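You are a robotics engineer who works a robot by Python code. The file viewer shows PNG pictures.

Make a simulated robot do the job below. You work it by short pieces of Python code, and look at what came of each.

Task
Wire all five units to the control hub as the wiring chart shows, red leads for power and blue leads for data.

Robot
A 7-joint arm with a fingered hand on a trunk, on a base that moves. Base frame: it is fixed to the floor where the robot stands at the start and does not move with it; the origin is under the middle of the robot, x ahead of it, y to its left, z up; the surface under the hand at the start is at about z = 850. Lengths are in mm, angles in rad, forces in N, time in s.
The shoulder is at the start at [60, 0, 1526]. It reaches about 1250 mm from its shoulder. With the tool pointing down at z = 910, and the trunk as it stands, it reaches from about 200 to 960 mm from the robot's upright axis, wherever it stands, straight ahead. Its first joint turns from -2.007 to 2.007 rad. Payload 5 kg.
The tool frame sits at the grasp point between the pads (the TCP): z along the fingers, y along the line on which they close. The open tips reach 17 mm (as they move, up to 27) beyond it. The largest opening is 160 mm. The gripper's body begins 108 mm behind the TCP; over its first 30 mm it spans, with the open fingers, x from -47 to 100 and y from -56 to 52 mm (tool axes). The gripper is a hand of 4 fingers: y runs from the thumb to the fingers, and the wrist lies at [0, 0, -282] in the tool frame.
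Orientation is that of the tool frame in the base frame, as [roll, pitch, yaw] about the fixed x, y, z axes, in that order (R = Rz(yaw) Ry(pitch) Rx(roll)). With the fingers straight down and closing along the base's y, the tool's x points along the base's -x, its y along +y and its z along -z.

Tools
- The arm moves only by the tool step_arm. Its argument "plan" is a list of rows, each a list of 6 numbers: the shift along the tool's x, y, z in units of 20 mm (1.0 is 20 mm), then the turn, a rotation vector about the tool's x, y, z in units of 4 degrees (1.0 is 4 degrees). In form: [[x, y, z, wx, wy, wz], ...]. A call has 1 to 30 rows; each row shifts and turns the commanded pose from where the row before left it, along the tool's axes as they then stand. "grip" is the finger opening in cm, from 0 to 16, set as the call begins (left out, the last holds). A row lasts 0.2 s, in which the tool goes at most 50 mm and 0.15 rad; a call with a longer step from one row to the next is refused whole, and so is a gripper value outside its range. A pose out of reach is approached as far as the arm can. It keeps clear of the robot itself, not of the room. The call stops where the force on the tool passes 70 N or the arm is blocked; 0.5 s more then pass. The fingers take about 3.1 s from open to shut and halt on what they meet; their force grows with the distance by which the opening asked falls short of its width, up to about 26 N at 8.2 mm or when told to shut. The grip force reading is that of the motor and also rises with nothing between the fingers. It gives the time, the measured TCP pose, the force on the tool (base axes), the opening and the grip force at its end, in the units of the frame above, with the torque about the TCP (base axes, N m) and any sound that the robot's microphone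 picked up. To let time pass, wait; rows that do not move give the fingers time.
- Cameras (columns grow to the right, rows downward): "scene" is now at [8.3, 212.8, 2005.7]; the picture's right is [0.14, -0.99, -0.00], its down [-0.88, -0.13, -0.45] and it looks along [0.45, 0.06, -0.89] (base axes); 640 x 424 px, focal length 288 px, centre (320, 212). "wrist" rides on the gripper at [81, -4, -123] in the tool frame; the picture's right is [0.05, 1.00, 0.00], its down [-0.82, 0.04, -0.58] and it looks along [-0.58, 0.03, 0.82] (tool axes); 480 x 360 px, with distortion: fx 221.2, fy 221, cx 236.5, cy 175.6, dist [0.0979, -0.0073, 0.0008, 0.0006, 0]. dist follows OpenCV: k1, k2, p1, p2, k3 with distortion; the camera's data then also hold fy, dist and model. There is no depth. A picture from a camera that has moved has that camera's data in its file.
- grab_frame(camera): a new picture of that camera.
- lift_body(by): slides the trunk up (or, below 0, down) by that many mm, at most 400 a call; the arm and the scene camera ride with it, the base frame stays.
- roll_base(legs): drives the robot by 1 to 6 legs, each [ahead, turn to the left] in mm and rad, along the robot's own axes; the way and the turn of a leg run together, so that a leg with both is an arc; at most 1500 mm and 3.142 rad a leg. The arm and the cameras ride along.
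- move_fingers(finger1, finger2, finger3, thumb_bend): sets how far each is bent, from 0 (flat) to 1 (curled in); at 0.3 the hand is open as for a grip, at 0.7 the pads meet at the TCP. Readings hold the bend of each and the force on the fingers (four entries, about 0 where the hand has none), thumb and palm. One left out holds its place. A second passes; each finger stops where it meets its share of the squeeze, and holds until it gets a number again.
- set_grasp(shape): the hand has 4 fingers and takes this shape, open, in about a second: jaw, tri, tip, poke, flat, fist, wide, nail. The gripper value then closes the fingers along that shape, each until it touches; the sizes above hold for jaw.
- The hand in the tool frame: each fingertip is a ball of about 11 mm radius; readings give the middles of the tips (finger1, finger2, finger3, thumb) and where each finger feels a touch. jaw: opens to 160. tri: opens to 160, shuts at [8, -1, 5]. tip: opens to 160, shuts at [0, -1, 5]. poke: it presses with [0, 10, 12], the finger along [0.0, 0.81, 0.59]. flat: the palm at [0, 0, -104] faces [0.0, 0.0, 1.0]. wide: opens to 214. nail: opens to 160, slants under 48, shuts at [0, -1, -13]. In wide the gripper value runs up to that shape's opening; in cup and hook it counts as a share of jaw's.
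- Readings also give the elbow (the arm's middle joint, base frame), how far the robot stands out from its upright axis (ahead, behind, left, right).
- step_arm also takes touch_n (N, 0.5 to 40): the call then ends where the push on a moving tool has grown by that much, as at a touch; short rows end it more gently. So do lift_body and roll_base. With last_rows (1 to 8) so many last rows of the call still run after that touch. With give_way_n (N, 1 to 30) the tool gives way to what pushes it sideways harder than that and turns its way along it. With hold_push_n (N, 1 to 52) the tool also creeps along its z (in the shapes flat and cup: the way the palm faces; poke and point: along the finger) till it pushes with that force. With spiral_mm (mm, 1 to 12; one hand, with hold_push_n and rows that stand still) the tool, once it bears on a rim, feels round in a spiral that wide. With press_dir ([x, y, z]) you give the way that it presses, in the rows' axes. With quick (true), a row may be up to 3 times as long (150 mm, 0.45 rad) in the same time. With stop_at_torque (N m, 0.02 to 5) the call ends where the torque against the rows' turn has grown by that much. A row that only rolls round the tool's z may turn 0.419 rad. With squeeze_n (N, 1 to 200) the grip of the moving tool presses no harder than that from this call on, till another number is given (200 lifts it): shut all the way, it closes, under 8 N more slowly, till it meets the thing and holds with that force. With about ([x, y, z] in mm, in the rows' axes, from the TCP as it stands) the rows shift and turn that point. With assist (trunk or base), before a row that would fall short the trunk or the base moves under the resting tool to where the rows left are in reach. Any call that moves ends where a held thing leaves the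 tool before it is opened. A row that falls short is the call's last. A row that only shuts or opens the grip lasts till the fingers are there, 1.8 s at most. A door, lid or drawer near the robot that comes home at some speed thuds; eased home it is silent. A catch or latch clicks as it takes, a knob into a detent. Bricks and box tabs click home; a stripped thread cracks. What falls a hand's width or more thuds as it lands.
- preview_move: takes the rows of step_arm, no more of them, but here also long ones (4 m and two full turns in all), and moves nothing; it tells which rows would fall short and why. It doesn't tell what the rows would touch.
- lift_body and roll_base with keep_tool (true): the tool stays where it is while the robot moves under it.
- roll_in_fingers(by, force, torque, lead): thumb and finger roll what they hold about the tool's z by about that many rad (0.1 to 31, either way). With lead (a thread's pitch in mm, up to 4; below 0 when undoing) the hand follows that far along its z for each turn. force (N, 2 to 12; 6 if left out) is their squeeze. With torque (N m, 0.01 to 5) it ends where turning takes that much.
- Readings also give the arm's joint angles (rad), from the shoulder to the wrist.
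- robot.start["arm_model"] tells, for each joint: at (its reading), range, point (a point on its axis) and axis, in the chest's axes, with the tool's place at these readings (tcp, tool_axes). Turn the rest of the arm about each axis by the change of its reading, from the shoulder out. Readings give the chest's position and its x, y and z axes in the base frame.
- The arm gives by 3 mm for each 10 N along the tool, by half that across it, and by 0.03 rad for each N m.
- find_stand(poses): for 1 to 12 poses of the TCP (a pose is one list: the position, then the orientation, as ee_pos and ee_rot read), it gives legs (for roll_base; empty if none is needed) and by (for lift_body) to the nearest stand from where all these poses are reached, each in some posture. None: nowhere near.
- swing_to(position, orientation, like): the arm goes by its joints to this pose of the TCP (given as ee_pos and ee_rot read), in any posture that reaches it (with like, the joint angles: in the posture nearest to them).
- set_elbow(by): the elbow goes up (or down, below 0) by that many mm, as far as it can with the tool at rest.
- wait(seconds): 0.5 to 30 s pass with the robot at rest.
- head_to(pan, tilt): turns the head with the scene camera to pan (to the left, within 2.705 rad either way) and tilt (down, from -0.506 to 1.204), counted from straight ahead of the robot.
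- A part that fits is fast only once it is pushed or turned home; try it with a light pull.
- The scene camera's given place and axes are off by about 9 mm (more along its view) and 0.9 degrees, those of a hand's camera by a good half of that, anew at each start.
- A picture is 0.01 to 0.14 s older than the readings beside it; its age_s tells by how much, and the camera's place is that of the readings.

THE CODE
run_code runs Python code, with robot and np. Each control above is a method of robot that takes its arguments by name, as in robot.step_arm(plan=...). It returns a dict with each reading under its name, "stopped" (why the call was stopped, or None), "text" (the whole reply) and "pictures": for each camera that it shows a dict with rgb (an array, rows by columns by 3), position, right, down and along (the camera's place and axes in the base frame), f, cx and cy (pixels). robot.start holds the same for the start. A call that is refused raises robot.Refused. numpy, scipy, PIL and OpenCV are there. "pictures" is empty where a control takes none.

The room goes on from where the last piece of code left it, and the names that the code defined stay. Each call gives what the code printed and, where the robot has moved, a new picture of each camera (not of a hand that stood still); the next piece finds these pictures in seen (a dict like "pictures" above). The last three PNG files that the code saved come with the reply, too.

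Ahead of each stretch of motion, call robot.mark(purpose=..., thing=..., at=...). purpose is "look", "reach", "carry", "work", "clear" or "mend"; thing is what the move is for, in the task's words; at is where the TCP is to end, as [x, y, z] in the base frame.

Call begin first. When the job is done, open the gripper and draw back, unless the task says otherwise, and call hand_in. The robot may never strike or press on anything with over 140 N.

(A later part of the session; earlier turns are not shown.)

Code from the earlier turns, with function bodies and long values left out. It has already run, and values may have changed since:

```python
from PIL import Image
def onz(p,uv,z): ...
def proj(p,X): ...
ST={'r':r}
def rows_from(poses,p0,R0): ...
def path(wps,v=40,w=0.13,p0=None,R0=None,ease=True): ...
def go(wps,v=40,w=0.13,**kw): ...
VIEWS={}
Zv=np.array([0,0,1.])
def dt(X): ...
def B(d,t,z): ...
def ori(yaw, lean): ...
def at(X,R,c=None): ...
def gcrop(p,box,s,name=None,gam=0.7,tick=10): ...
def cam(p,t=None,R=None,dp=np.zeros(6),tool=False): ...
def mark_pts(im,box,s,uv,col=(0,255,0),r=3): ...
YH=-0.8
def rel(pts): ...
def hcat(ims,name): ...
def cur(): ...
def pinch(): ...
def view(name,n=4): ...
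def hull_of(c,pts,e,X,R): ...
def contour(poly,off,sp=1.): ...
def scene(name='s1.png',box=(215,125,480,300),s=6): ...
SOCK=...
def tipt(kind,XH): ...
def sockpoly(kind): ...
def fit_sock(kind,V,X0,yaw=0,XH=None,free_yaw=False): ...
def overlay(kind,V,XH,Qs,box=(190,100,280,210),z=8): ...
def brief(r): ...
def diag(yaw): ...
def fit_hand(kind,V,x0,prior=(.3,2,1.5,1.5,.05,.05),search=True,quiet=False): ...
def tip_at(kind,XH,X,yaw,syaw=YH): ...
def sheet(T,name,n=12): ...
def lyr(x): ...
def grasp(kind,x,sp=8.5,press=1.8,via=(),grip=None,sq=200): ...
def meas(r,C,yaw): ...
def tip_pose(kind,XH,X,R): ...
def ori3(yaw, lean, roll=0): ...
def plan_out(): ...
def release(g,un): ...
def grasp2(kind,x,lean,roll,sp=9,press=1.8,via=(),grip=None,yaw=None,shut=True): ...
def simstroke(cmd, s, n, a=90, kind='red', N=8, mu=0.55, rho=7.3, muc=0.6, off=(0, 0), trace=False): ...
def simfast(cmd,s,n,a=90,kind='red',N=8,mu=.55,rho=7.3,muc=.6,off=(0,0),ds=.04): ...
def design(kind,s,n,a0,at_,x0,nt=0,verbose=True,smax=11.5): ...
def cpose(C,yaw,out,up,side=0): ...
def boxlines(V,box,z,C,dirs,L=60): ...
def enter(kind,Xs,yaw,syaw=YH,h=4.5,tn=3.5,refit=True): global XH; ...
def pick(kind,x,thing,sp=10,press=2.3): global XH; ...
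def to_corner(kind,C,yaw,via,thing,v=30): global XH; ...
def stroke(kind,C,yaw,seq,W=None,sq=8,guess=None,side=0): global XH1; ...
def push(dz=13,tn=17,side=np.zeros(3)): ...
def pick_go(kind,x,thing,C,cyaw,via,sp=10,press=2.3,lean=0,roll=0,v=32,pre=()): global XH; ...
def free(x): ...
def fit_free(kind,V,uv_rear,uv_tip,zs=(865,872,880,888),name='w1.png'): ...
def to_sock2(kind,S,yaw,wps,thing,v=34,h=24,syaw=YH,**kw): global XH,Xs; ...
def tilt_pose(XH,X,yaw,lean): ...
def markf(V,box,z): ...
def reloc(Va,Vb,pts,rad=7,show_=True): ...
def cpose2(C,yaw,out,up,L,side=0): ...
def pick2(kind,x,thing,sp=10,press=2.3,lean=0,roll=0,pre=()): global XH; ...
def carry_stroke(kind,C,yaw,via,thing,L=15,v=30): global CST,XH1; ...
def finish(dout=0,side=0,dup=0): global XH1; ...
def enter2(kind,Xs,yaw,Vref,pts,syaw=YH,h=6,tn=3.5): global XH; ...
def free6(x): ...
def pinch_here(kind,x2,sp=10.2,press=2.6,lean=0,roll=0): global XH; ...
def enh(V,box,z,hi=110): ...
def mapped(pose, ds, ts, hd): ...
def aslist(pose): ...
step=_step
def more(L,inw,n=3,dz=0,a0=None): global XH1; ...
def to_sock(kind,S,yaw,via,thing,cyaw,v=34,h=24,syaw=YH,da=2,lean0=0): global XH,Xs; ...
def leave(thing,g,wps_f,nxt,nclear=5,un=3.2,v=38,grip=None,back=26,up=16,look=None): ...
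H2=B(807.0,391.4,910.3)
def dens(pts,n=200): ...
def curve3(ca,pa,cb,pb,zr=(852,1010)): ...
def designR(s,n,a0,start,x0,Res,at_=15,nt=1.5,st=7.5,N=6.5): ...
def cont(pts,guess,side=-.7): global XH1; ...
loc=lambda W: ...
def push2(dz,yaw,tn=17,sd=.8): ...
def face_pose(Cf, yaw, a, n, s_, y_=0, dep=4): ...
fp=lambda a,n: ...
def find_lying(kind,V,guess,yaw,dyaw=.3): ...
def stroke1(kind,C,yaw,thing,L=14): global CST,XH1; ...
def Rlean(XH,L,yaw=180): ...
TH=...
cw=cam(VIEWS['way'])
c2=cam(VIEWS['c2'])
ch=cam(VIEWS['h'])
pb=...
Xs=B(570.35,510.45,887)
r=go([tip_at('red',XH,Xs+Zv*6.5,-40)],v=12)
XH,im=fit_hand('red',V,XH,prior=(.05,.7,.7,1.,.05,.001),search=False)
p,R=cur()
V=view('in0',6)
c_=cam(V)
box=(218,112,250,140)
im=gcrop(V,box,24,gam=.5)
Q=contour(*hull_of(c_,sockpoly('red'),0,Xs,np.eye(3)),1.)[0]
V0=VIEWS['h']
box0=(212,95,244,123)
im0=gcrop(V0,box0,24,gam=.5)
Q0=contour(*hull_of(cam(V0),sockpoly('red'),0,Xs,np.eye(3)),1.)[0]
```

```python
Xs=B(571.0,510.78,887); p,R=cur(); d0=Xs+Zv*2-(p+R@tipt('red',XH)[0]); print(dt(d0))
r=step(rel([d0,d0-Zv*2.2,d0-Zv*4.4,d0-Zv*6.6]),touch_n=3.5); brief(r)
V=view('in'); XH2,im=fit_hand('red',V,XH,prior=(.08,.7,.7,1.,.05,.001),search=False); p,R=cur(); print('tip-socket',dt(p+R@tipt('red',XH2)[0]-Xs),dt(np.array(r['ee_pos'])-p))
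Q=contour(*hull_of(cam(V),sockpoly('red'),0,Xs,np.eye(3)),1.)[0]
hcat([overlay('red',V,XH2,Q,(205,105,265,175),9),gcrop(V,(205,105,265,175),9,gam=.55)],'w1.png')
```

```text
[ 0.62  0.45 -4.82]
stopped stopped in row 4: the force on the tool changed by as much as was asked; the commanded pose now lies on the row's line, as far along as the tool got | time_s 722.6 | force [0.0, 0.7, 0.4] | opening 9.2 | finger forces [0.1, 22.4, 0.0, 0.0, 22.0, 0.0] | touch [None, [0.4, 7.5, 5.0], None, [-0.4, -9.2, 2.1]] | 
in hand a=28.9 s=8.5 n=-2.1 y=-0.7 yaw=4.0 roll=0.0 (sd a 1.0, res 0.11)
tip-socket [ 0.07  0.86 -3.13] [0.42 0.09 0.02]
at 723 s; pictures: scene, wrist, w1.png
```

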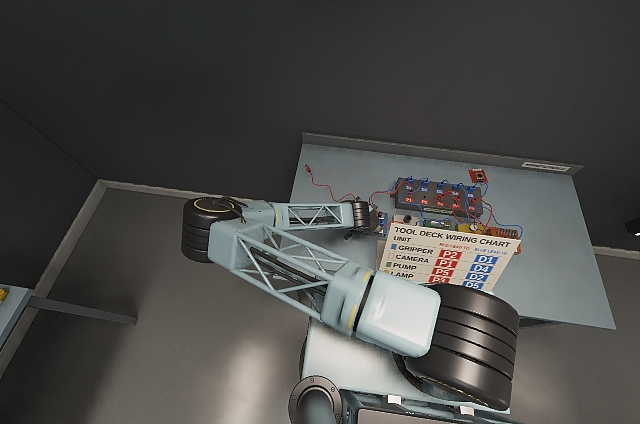

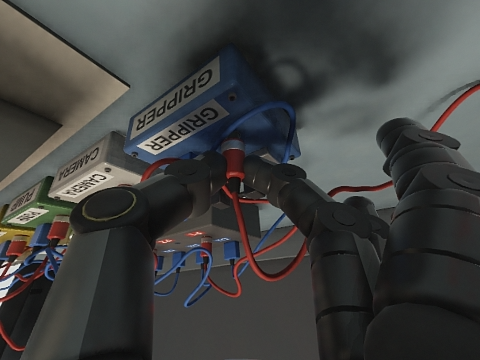

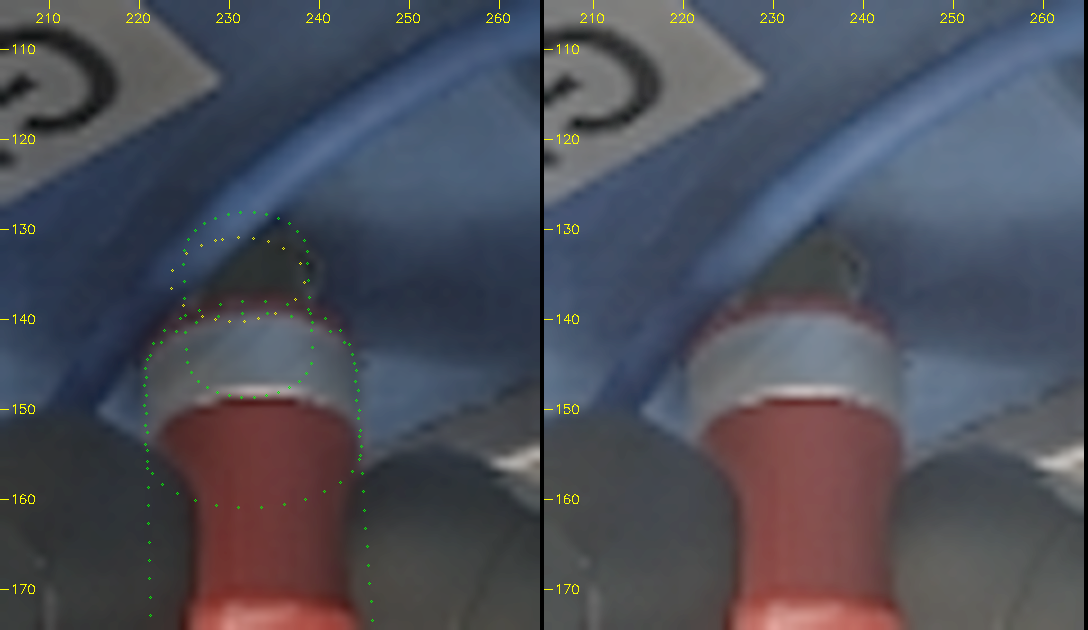

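```python
c_=cam(V)
for uv in[(212,149),(218,140.5),(224,133),(230,127),(237,121),(245,116),(255,111)]:
    print(uv,[(z,round(float(np.linalg.norm((onz(c_,np.array(uv,float),z)-Xs)[:2])),1)) for z in(889.2,893,897,902)])
c0=cam(VIEWS['in0'])
pb=np.array([(210,150),(216,139),(222.5,129),(229,120.5),(236,113),(246,104),(258,96),(272,91),(285,91),(292,100),(291,120)],float)
curve3(c_,[(218,140.5),(224,133),(230,127),(237,121),(245,116),(255,111)],c0,pb,zr=(886,960))
gcrop(V,(195,90,305,165),9,'w1.png',gam=.5)
```

```text
(212, 149) [(889.2, 19.9), (893, 16.3), (897, 14.0), (902, 14.4)]
(218, 140.5) [(889.2, 9.9), (893, 9.7), (897, 12.2), (902, 17.3)]
(224, 133) [(889.2, 7.8), (893, 12.0), (897, 16.7), (902, 22.9)]
(230, 127) [(889.2, 12.4), (893, 17.0), (897, 21.8), (902, 27.8)]
(237, 121) [(889.2, 18.6), (893, 22.8), (897, 27.3), (902, 33.0)]
(245, 116) [(889.2, 24.3), (893, 28.1), (897, 32.2), (902, 37.5)]
(255, 111) [(889.2, 30.7), (893, 34.0), (897, 37.6), (902, 42.3)]
(218, 140.5) []
(224, 133) []
(230, 127) []
(237, 121) []
(245, 116) [([555.0, 534.0, 893.0], np.float64(0.3)), ([552.0, 536.0, 896.0], np.float64(0.2))]
(255, 111) [([544.0, 547.0, 905.0], np.float64(0.2))]
at 723 s; pictures: w1.png
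```

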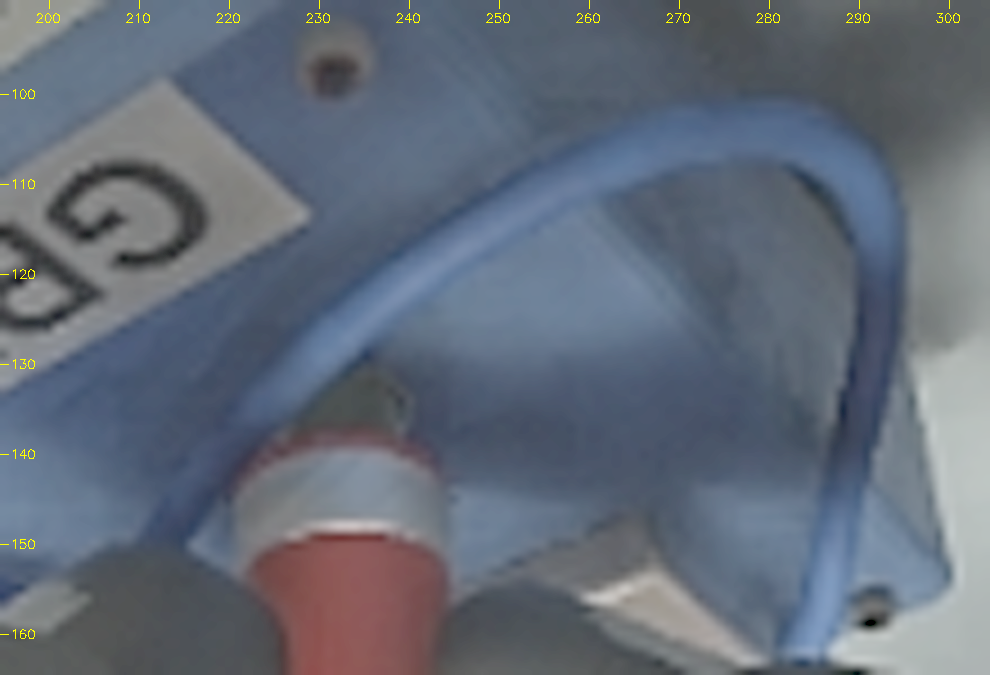

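```python
z0=ST['r']['ee_pos'][2]; r=push2(11.5,-40,tn=15); print('sank',z0-r['ee_pos'][2])
V=VIEWS['in']; XH2,im=fit_hand('red',V,XH,prior=(.05,.7,.7,1.,.05,.001),search=False); p,R=cur(); print('tip-socket',dt(np.array(r['ee_pos'])+R@tipt('red',XH2)[0]-Xs))
```

```text
stopped None | time_s 724.0 | force [-0.4, 3.0, 9.2] | opening 9.4 | finger forces [0.1, 24.9, 0.0, 0.1, 23.5, 0.0] | touch [None, [0.1, 7.8, 4.9], None, [0.1, -9.0, 3.5]] | 
['heard: snap']
[573.83 509.26 903.86] [574.38 509.26 906.18]
sank 7.699999999999932
in hand a=29.7 s=8.8 n=-1.8 y=-0.2 yaw=3.5 roll=0.0 (sd a 1.2, res 0.20)
tip-socket [  1.51   0.75 -10.39]
at 724 s; pictures: scene, wrist, w1.png
```

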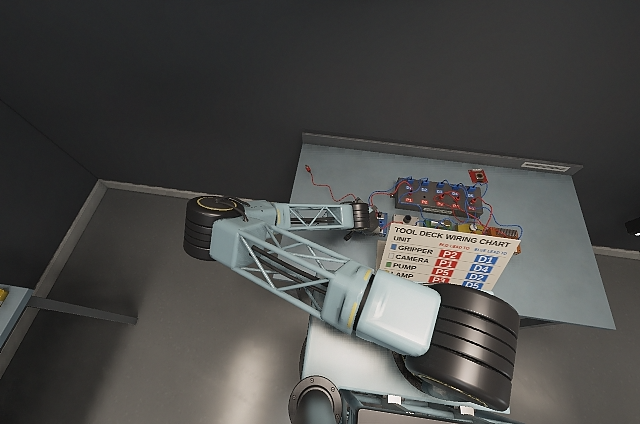

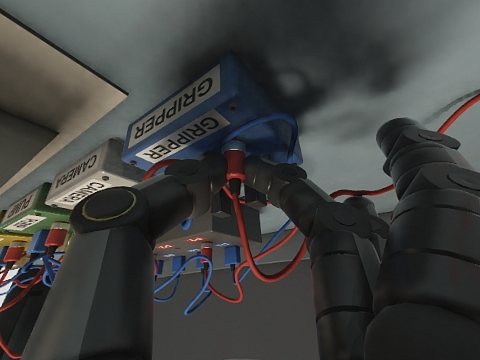

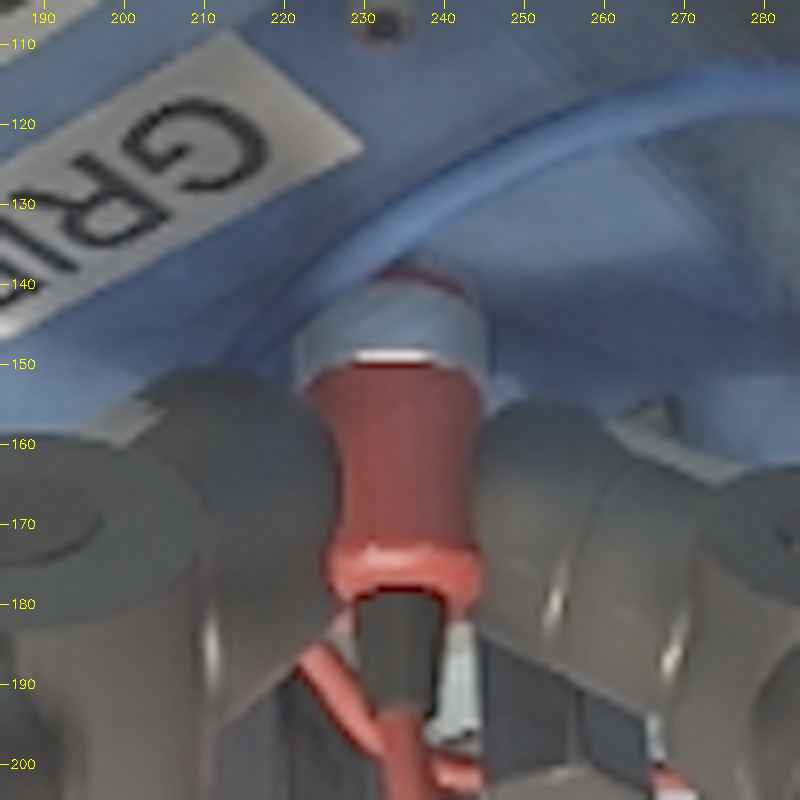

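```python
c=scene('s1.png',(292,152,372,222),12)
```

```text
at 724 s; pictures: s1.png
```

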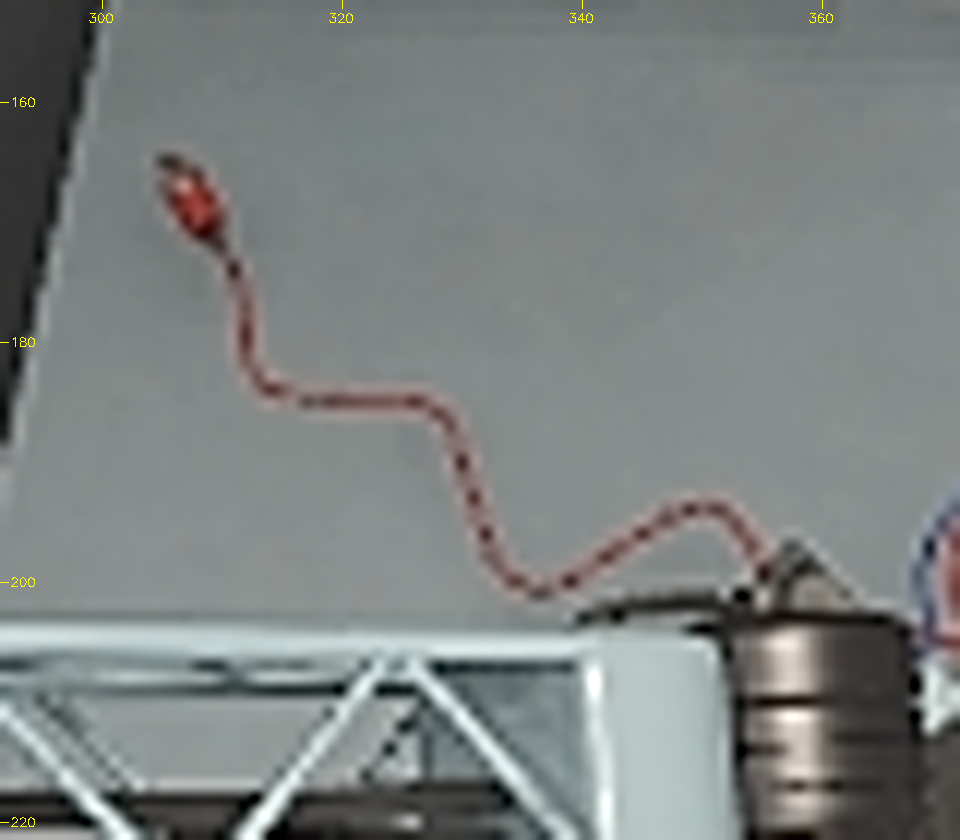

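```python
A_=dt(onz(c,np.array([305.3,164.8]),858)); B_=dt(onz(c,np.array([309.7,171.8]),858)); C_=dt(onz(c,np.array([308,168.8]),858)); hd=np.degrees(np.arctan2(*(A_-B_)[1::-1])); print(A_,B_,C_,hd)
yw=180+hd
wps=[at(B(548,535,1000),ori(-33,15)),at(B(630,640,1085),ori(45,3)),at(B(745,745,1070),ori(135,0)),at(B(C_[0]-8,C_[1]-6,985),ori(yw-8,0)),at(B(C_[0],C_[1],925),ori(yw,0))]
P0=B(*pinch()); p,R=cur(); first=at(P0+Zv*(2.5+28)-R[:,2]*14,R)
rows,poses=path([first]+wps,v=42); print(len(rows))
big=rows_from(poses[1::2]+[poses[-1]],p,R)
print(robot.preview_move(plan=big)['text'][:700])
print([ (j['range']) for j in robot.start['arm_model']['joints']] if 'joints' in robot.start['arm_model'] else robot.start['arm_model'])
```

```text
[849.3  821.12 858.  ] [812.23 794.06 858.  ] [828.12 804.69 858.  ] 36.13541819555215
39
every row is in reach
fingertips at the last pose, as now bent (base frame): [[775.0, 883.0, 924.0], [695.0, 920.0, 923.0], [732.0, 841.0, 924.0], [676.0, 939.0, 925.0]]
{'at': [0.72117, 0.74526, 0.22427, 2.08829, -0.44785, 0.35308, -1.70239], 'range': [[-1.95477, 1.95477], [-0.31416, 2.70526], [-2.56563, 2.56563], [0.03491, 2.56563], [-2.86234, 2.86234], [-2.00713, 2.00713], [-3.00197, 3.00197]], 'point': [[59.9, 0.1, -99.9], [59.9, 0.1, 0.1], [136.2, -66.9, 110.2], [343.7, -236.6, 338.4], [428.1, -266.5, 213.6], [535.7, -280.5, -80.4], [535.8, -280.4, -150.4]], 'axis': [[0.0001, -0.0001, -1.0], [0.6602, 0.7511, 0.0], [0.5093, -0.4476, 0.735], [0.5209, 0.8402, 0.1508], [0.3434, -0.0446, -0.9381], [0.1312, 0.9914, 0.0009], [0.0006, 0.0008, -1.0]], 'slides': [False, False, False, False, False, False, False], 'tcp': [535.9, -280.2, -362.1], 'tool_axes': [[-1.0, -0.0001, -0.0006], [-0.0001, 1.0, 0.0008], [0.0006, 0.0008, -1.0]]}
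at 724 s; pictures: scene, wrist
```

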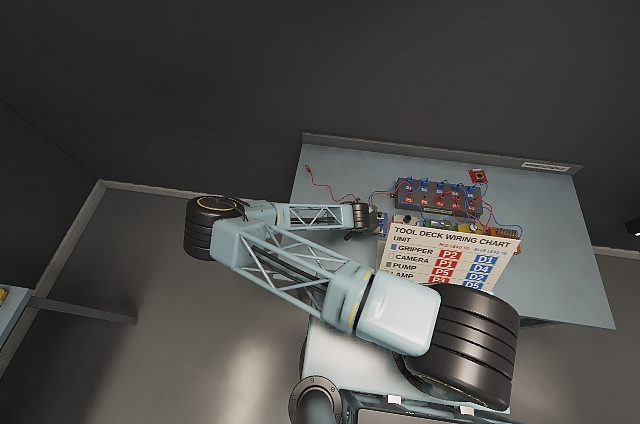

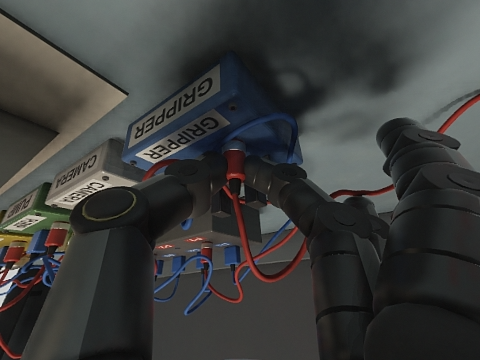

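```python
r=leave(TH,2.4,wps,TH+', its other plug',un=2.6,back=14,up=28,v=42,grip=2.5,look=B(585,585,1060))
if r:
    V=view('n'); x,im=find_lying('red',V,C_[:2],hd); Image.fromarray(im).save('w0.png')
    gcrop(VIEWS['way'],(0,0,480,360),2,'w1.png',gam=.7,tick=40)
```

```text
stopped None | time_s 725.8 | force [-0.5, 0.6, 1.2] | mean force [0.03, 0.39, 1.15] | opening 26.9 | finger forces [0.1, 0.1, 0.1, 0.1, 0.0, 0.1] | 
stopped None | time_s 734.7 | force [0.5, 0.3, 0.4] | opening 22.6 | finger forces [0.0, 0.1, 0.0, 0.0, 0.0, 0.0] | 
[-0.906, 1.688, -1.03, 1.042, -1.754, -1.052, -2.316] [288.2, 868.7, 1436.9] [829.57 803.83 924.34]
lying red rear d=820.5 t=798.5 heading 34.2 dz 0.1 rms 0.07 res 0.20
at 735 s; pictures: scene, wrist, w0.png, w1.png
```

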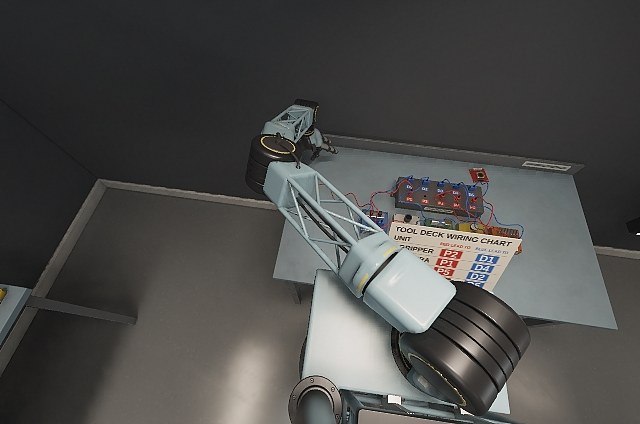

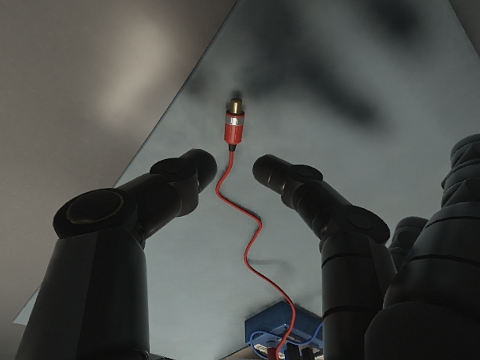

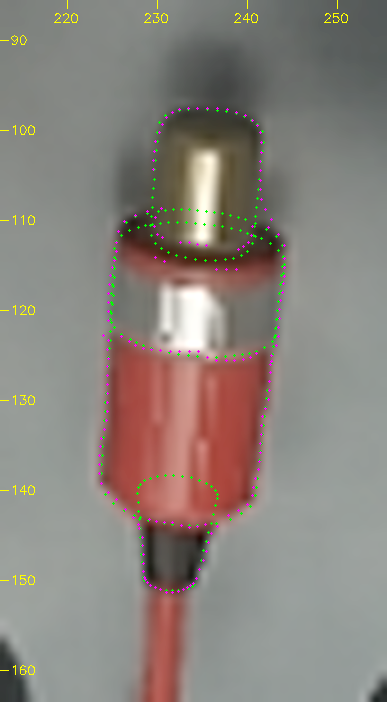

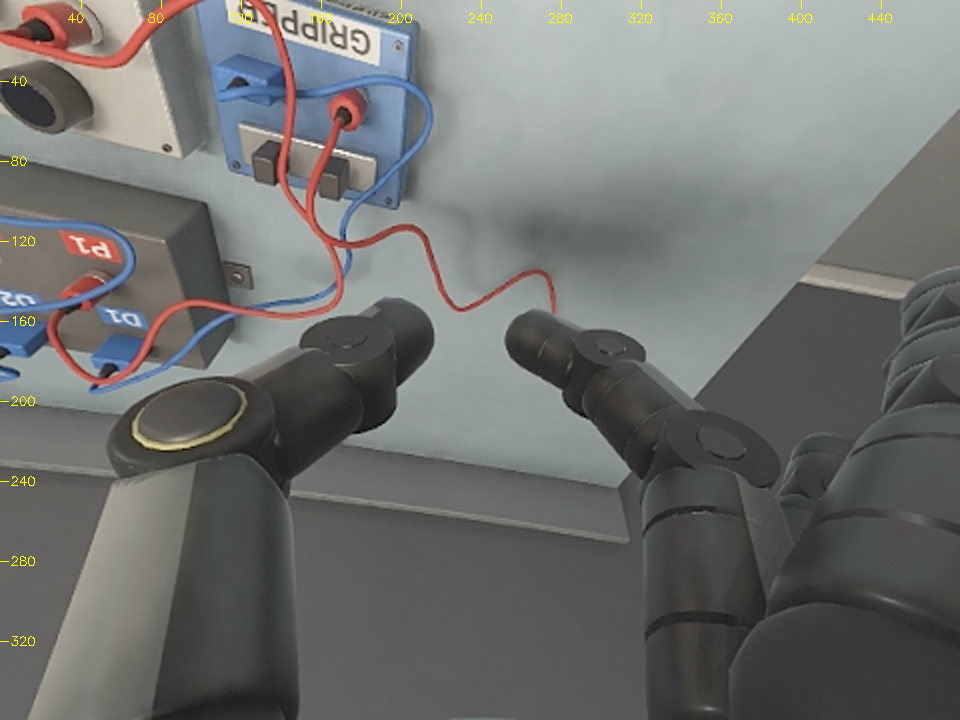

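```python
Cb=H2+ori(203,0)[:,1]*1.6; T2=TH+', its other plug'
r=pick2('red',x,T2,sp=10.4,press=2.6)
if r: r=carry_stroke('red',Cb,203,[at(B(842,730,955),ori(211,3)),at(B(852,560,990),ori(206,8)),at(B(838,420,985),ori(203,12))],T2,L=14,v=36)
p,R=cur(); print(R.T@(H2-p), R.T@(H2-np.array(ST['r']['ee_pos'])))
```

```text
at [829.44 804.22 870.74] [0.2, 0.5, 0.0]
lying red rear d=820.2 t=798.9 heading 34.2 dz 0.2 rms 0.08 res 0.16
corr [-0.43  0.33  0.  ]
bench at [828.03 803.68 865.24] [None, None, None, [-3.5, -27.9, 19.1]] True
stopped None | time_s 739.5 | force [-1.4, 0.2, 2.3] | mean force [-0.5, 0.83, 3.73] | opening 11.7 | finger forces [0.0, 21.9, 0.0, 0.1, 23.3, 0.0] | touch [None, [0.8, 5.4, 5.7], None, [0.0, -10.9, 9.2]] | 
held 88.85641928119148 [10.87  5.2  -1.94] [0.54 0.  ]
stopped None | time_s 744.6 | force [1.9, -0.4, 5.2] | opening 11.6 | finger forces [0.0, 8.1, 0.0, 0.0, 7.0, 0.0] | touch [None, [-1.3, 5.7, 6.3], None, [-0.6, -8.8, 5.6]] | 
[0.4, 12.6, 5.0] [-0.7, -16.8, 2.7] [-0.517, 1.691, -1.03, 1.286, -1.726, -1.058, -2.697]
in hand a=68.7 s=10.3 n=3.0 y=-1.2 yaw=1.3 roll=-0.0 (sd a 0.8, res 0.18)
[-9.99 -4.27 11.31] [-10.34  -5.82  13.81]
at 745 s; pictures: scene, wrist, w0.png, w1.png
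```

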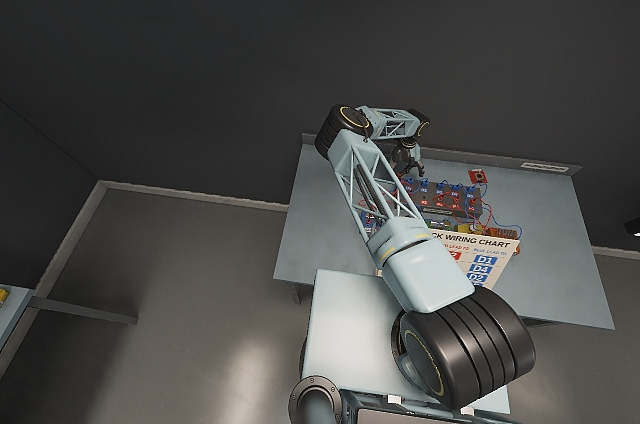

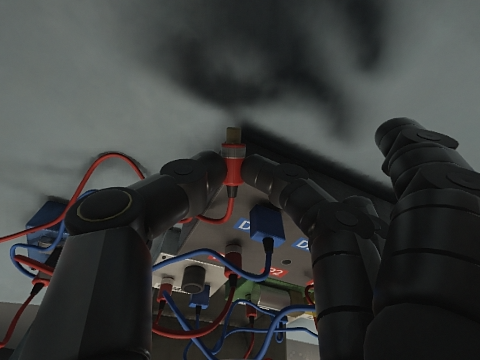

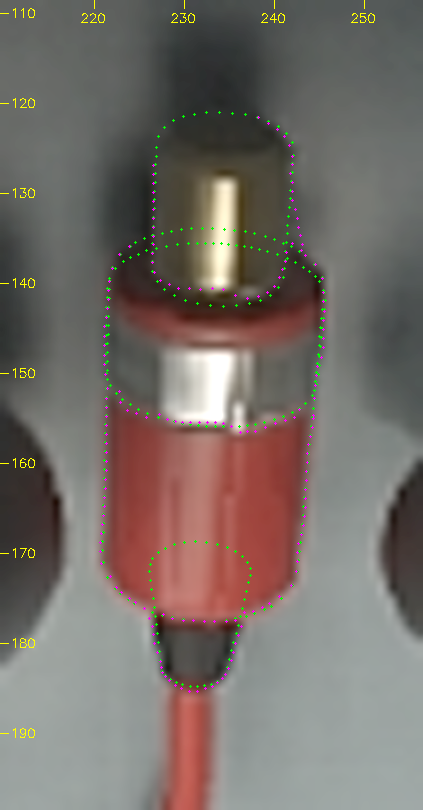

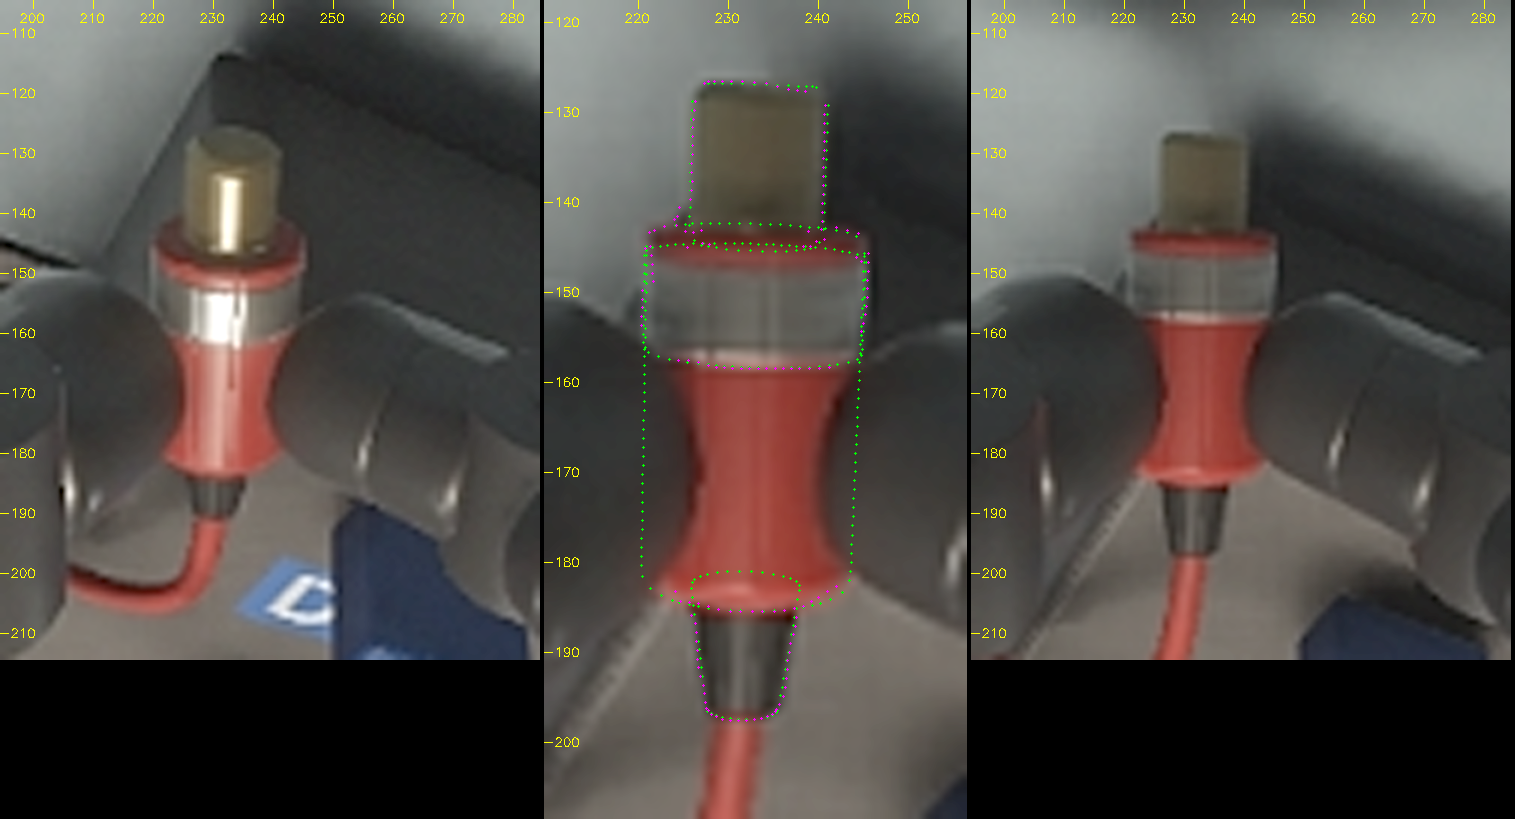

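```python
r=finish(dout=-.3,side=-1.2,dup=-.5)
```

```text
stopped None | time_s 745.7 | force [2.5, 0.2, 1.1] | opening 10.5 | finger forces [0.0, 5.5, 0.1, 0.0, 4.1, 0.0] | touch [None, [0.0, 7.9, 4.6], None, [1.0, -8.5, 3.5]] | 
measured P out 8.9 up -2.6 side 1.4
[0.0, 12.8, 5.9] [-0.2, -15.7, 2.7]
in hand a=17.4 s=8.0 n=-0.4 y=0.2 yaw=7.3 roll=-0.0 (sd a 0.8, res 0.14)
at 746 s; pictures: scene, wrist, w1.png
```

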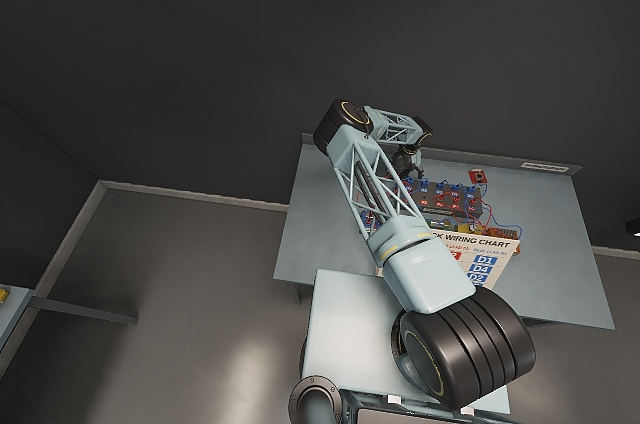

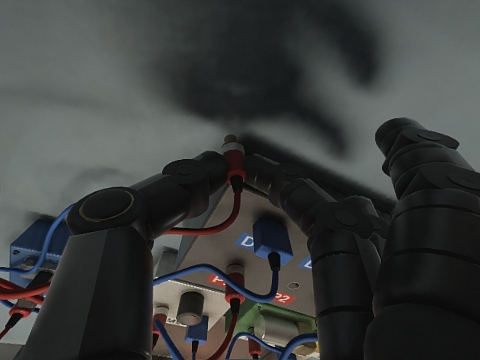

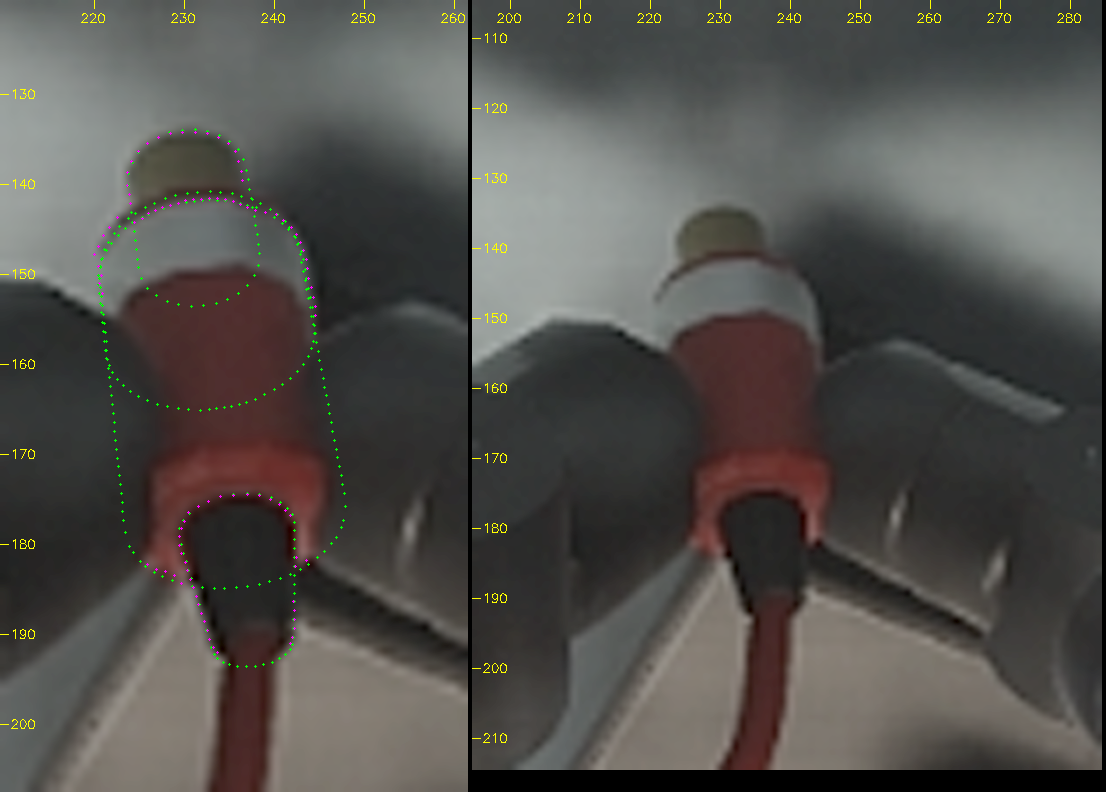

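```python
cs=scene('s1.png',(385,160,470,235),12)
cw=cam(VIEWS['way'])
pb=np.array([(425,178),(420,178.5),(419,188),(412,192.5),(405,193.5),(398.5,201.5),(404,203.5),(415,205),(420,209),(423,218)],float)
curve3(cw,[(2,111),(30,110),(55,114),(67,128),(60,143),(35,152),(2,155)],cs,pb,zr=(900,1040))
gcrop(VIEWS['c2'],(150,200,340,360),5,'w1.png',gam=.55,tick=20)
```

```text
(2, 111) [([630.0, 381.0, 986.0], np.float64(0.1)), ([628.0, 383.0, 988.0], np.float64(0.1))]
(30, 110) [([658.0, 361.0, 938.0], np.float64(0.3)), ([657.0, 363.0, 940.0], np.float64(0.2)), ([655.0, 365.0, 943.0], np.float64(0.1)), ([653.0, 367.0, 945.0], np.float64(0.0)), ([652.0, 369.0, 947.0], np.float64(0.1)), ([648.0, 374.0, 952.0], np.float64(0.3))]
(55, 114) [([671.0, 370.0, 919.0], np.float64(0.4)), ([668.0, 374.0, 923.0], np.float64(0.2)), ([666.0, 376.0, 926.0], np.float64(0.1)), ([664.0, 378.0, 929.0], np.float64(0.1))]
(67, 128) [([681.0, 386.0, 930.0], np.float64(0.0))]
(60, 143) [([734.0, 346.0, 902.0], np.float64(0.2)), ([731.0, 349.0, 905.0], np.float64(0.2)), ([729.0, 351.0, 907.0], np.float64(0.1)), ([727.0, 353.0, 910.0], np.float64(0.1)), ([725.0, 355.0, 912.0], np.float64(0.0)), ([722.0, 357.0, 915.0], np.float64(0.1)), ([720.0, 359.0, 917.0], np.float64(0.1)), ([718.0, 361.0, 919.0], np.float64(0.1)), ([716.0, 362.0, 921.0], np.float64(0.0)), ([714.0, 365.0, 924.0], np.float64(0.1)), ([712.0, 367.0, 926.0], np.float64(0.1))]
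(35, 152) [([690.0, 374.0, 972.0], np.float64(0.8)), ([688.0, 376.0, 974.0], np.float64(0.8))]
(2, 155) [([725.0, 315.0, 952.0], np.float64(0.0)), ([723.0, 317.0, 954.0], np.float64(0.1)), ([704.0, 337.0, 971.0], np.float64(0.9)), ([697.0, 345.0, 978.0], np.float64(1.0)), ([671.0, 373.0, 1002.0], np.float64(0.1)), ([667.0, 377.0, 1005.0], np.float64(0.1)), ([665.0, 379.0, 1007.0], np.float64(0.1)), ([659.0, 386.0, 1013.0], np.float64(0.2)), ([655.0, 390.0, 1016.0], np.float64(0.0)), ([653.0, 392.0, 1018.0], np.float64(0.1))]
at 747 s; pictures: s1.png, w1.png
```

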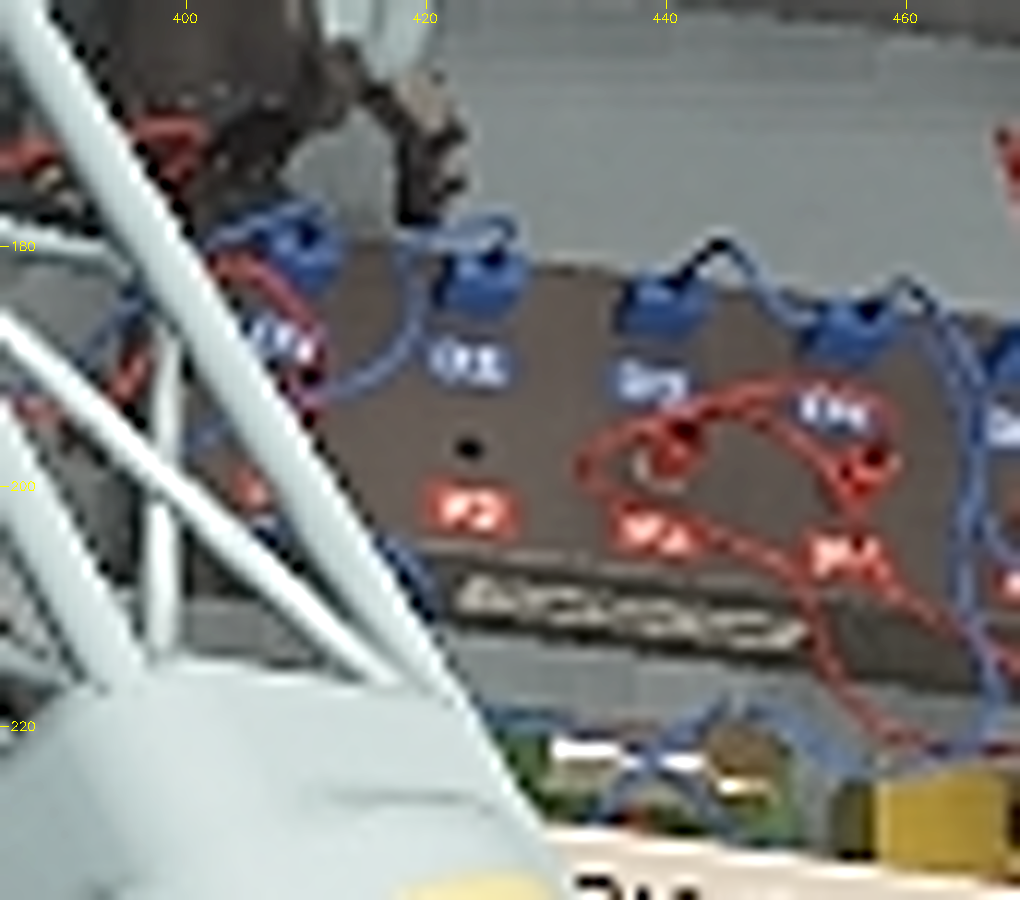

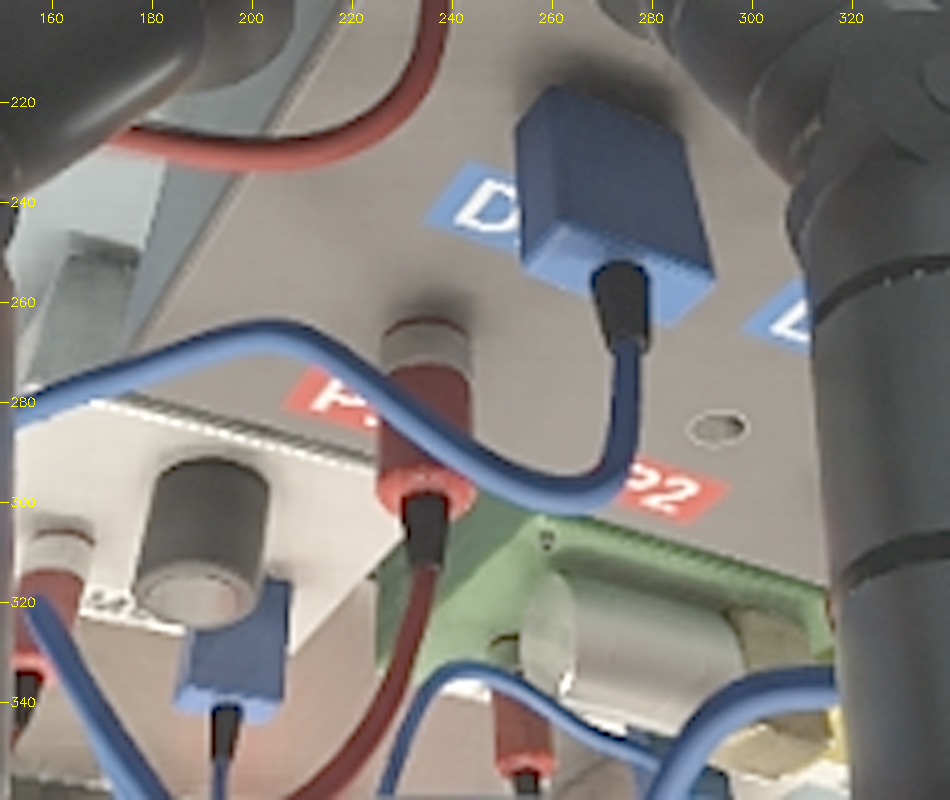

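```python
via=[at(B(818,398,1000),ori(194,6)),at(B(785,345,1072),ori(156,14)),at(B(735,280,1052),ori(119,19)),at(B(722,276,1000),ori(113,20))]
r=to_sock('red',SOCK['P2']+B(.3,.3,0),113,via,TH+', to P2 of the hub',203,v=36,da=3)
```

```text
stopped None | time_s 750.9 | force [1.4, -0.1, -0.7] | opening 9.7 | finger forces [0.1, 21.6, 0.0, 0.1, 21.6, 0.0] | touch [None, [0.6, 7.5, 4.6], None, [0.4, -9.3, 3.4]] | 
[[30.0, 95.6, 4.3], [0.6, 10.7, 5.3], [-29.9, 94.6, 4.6], [0.0, -14.9, 2.3]] [-0.269, 1.644, -1.031, 1.386, -1.703, -1.393, -1.471] [483.0, 628.1, 1465.5]
in hand a=19.4 s=8.2 n=-0.1 y=-0.8 yaw=4.7 roll=-0.0 (sd a 0.8, res 0.17)
socket [718.65 279.97 910.3 ] off map [-0.65  1.17] yaw -0.8 grow -0.20 n 56 score 4.5
at 751 s; pictures: scene, wrist, w1.png
```

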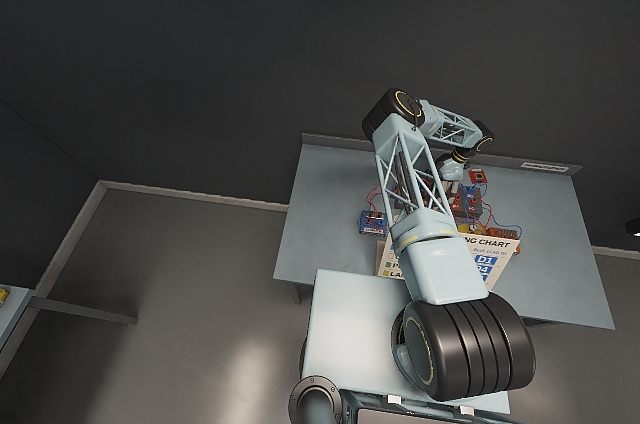

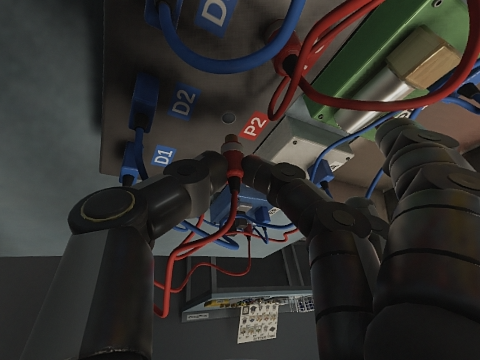

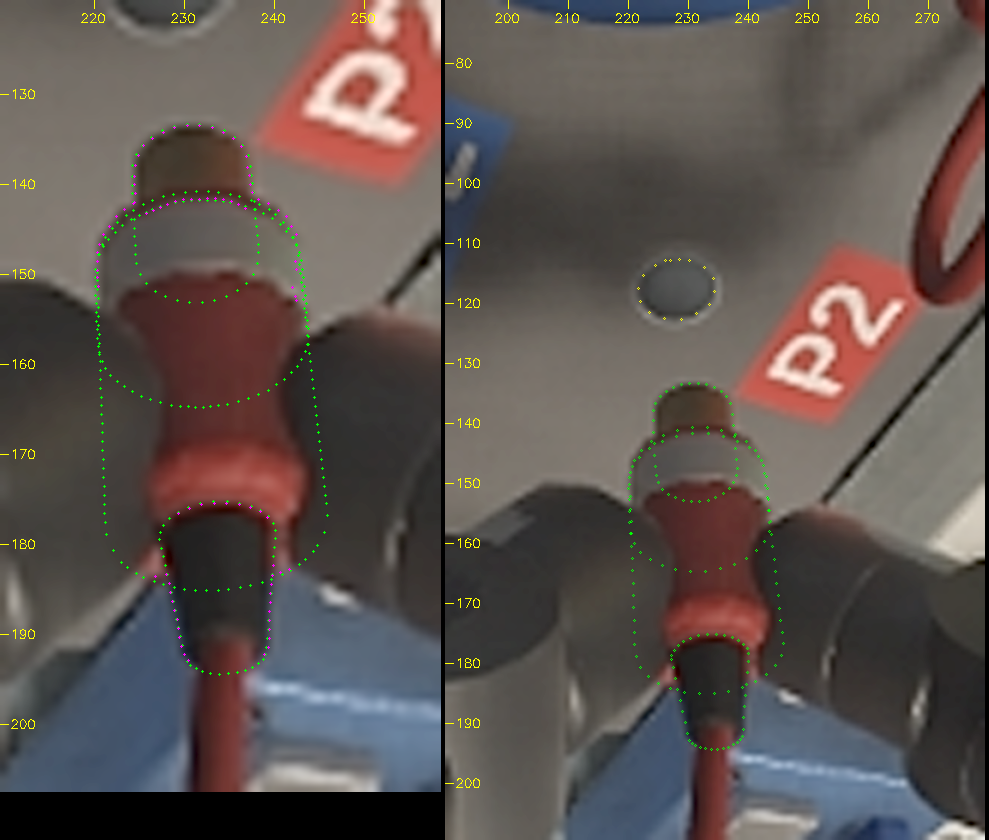

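```python
robot.mark(purpose='work',thing=TH+': plug into P2 of the hub',at=[float(v) for v in tip_at('red',XH,Xs-Zv*10,113)[0]])
r,Xs=enter('red',Xs,113,h=7)
```

```text
in hand a=20.1 s=8.2 n=-0.2 y=-0.8 yaw=4.6 roll=-0.0 (sd a 0.9, res 0.16)
socket [715.05 286.71 910.3 ] off map [-3.6   6.74] yaw -0.8 grow 0.00 n 0 score 4.0
correction [-0.4   0.87 -5.11]
stopped stopped in row 4: the force on the tool changed by as much as was asked; the commanded pose now lies on the row's line, as far along as the tool got | time_s 753.7 | force [-0.8, 0.7, 1.6] | opening 9.7 | finger forces [0.0, 22.6, 0.1, 0.0, 22.3, 0.1] | touch [None, [0.2, 7.5, 5.0], None, [0.7, -9.3, 2.6]] | 
in hand a=20.2 s=8.2 n=-0.1 y=-0.7 yaw=4.7 roll=-0.0 (sd a 1.0, res 0.10)
tip-socket [-0.63  0.93  0.52]
at 754 s; pictures: scene, wrist, w1.png
```

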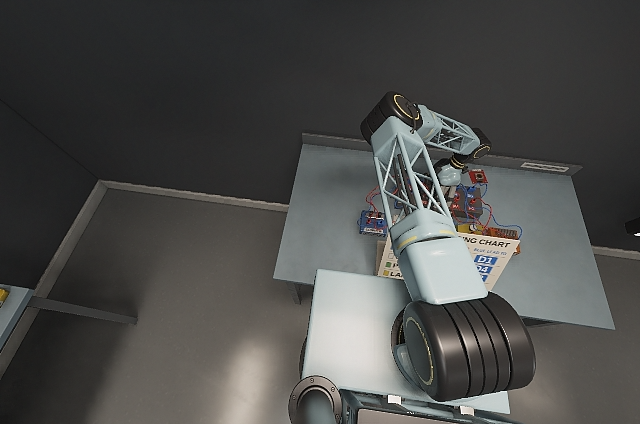

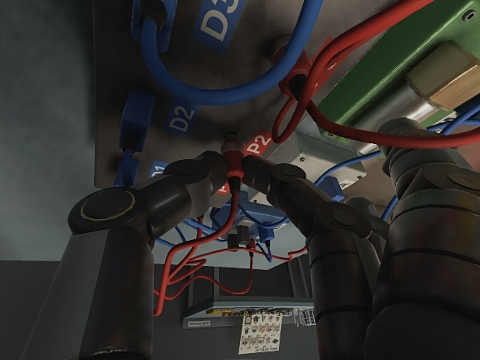

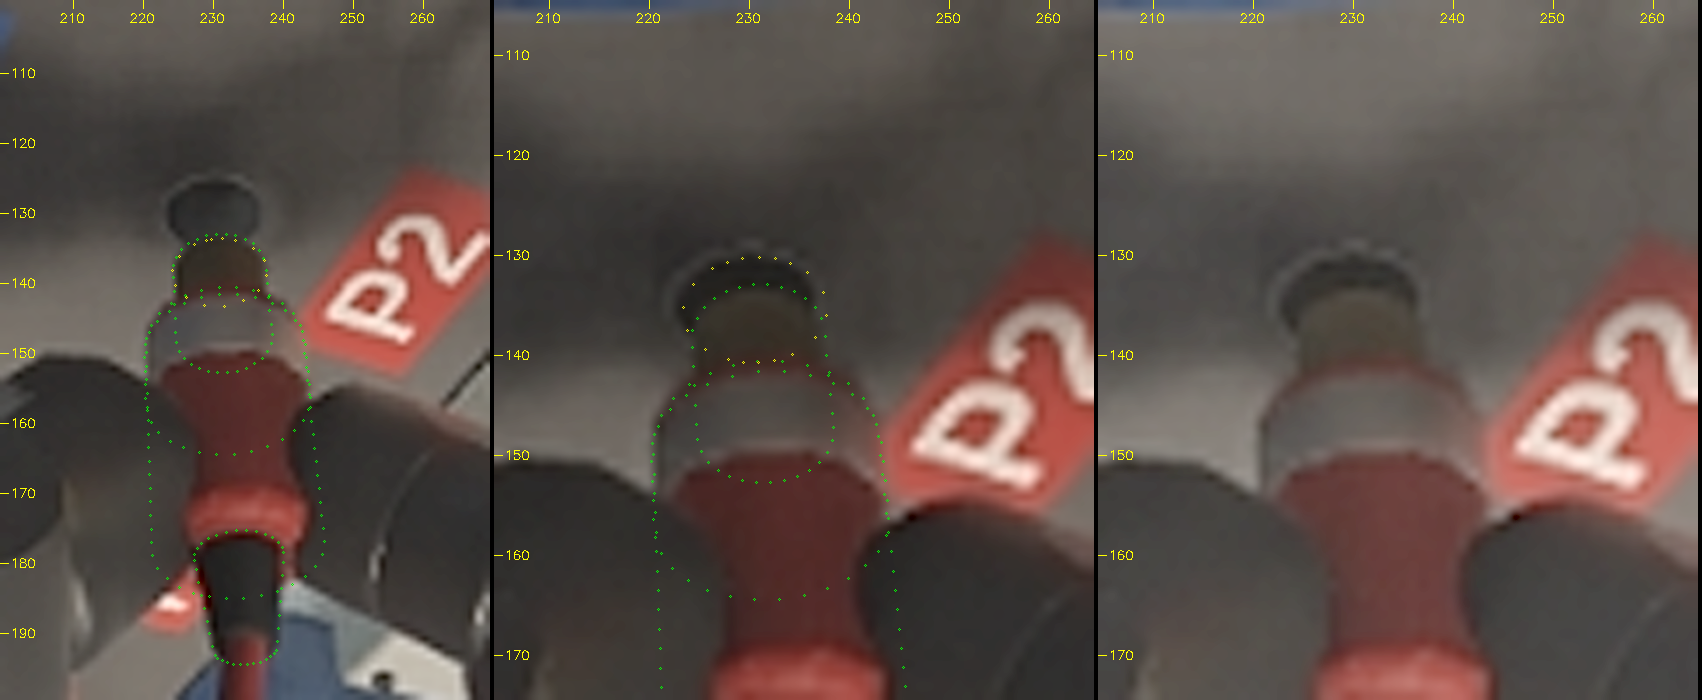

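```python
dv=diag(113)*1.75-ori(113,0)[:,1]*1.0; print(dt(dv))
r=step(rel([dv*.4+Zv*1.0,dv+Zv*1.0,dv-Zv*.8,dv-Zv*2.8,dv-Zv*4.8]),touch_n=3.5); brief(r)
V=view('in'); XH2,im=fit_hand('red',V,XH,prior=(.08,.7,.7,1.,.05,.001),search=False); p,R=cur(); print('tip-socket',dt(p+R@tipt('red',XH2)[0]-Xs),dt(np.array(r['ee_pos'])-p))
Q=contour(*hull_of(cam(V),sockpoly('red'),0,Xs,np.eye(3)),1.)[0]
hcat([overlay('red',V,XH2,Q,(205,105,265,175),9),gcrop(V,(205,105,265,175),9,gam=.55)],'w1.png')
```

```text
[ 1.6  -1.22  0.  ]
stopped stopped in row 5: the force on the tool changed by as much as was asked; the commanded pose now lies on the row's line, as far along as the tool got | time_s 755.3 | force [0.2, -0.1, 1.7] | opening 9.7 | finger forces [0.1, 22.2, 0.1, 0.0, 21.9, 0.0] | touch [None, [0.4, 6.8, 4.6], None, [0.4, -8.8, 3.0]] | 
in hand a=20.5 s=8.3 n=-0.2 y=-0.9 yaw=4.5 roll=-0.0 (sd a 0.9, res 0.12)
tip-socket [ 1.3  -0.32 -0.85] [-0.64 -0.4   0.16]
at 755 s; pictures: scene, wrist, w1.png
```

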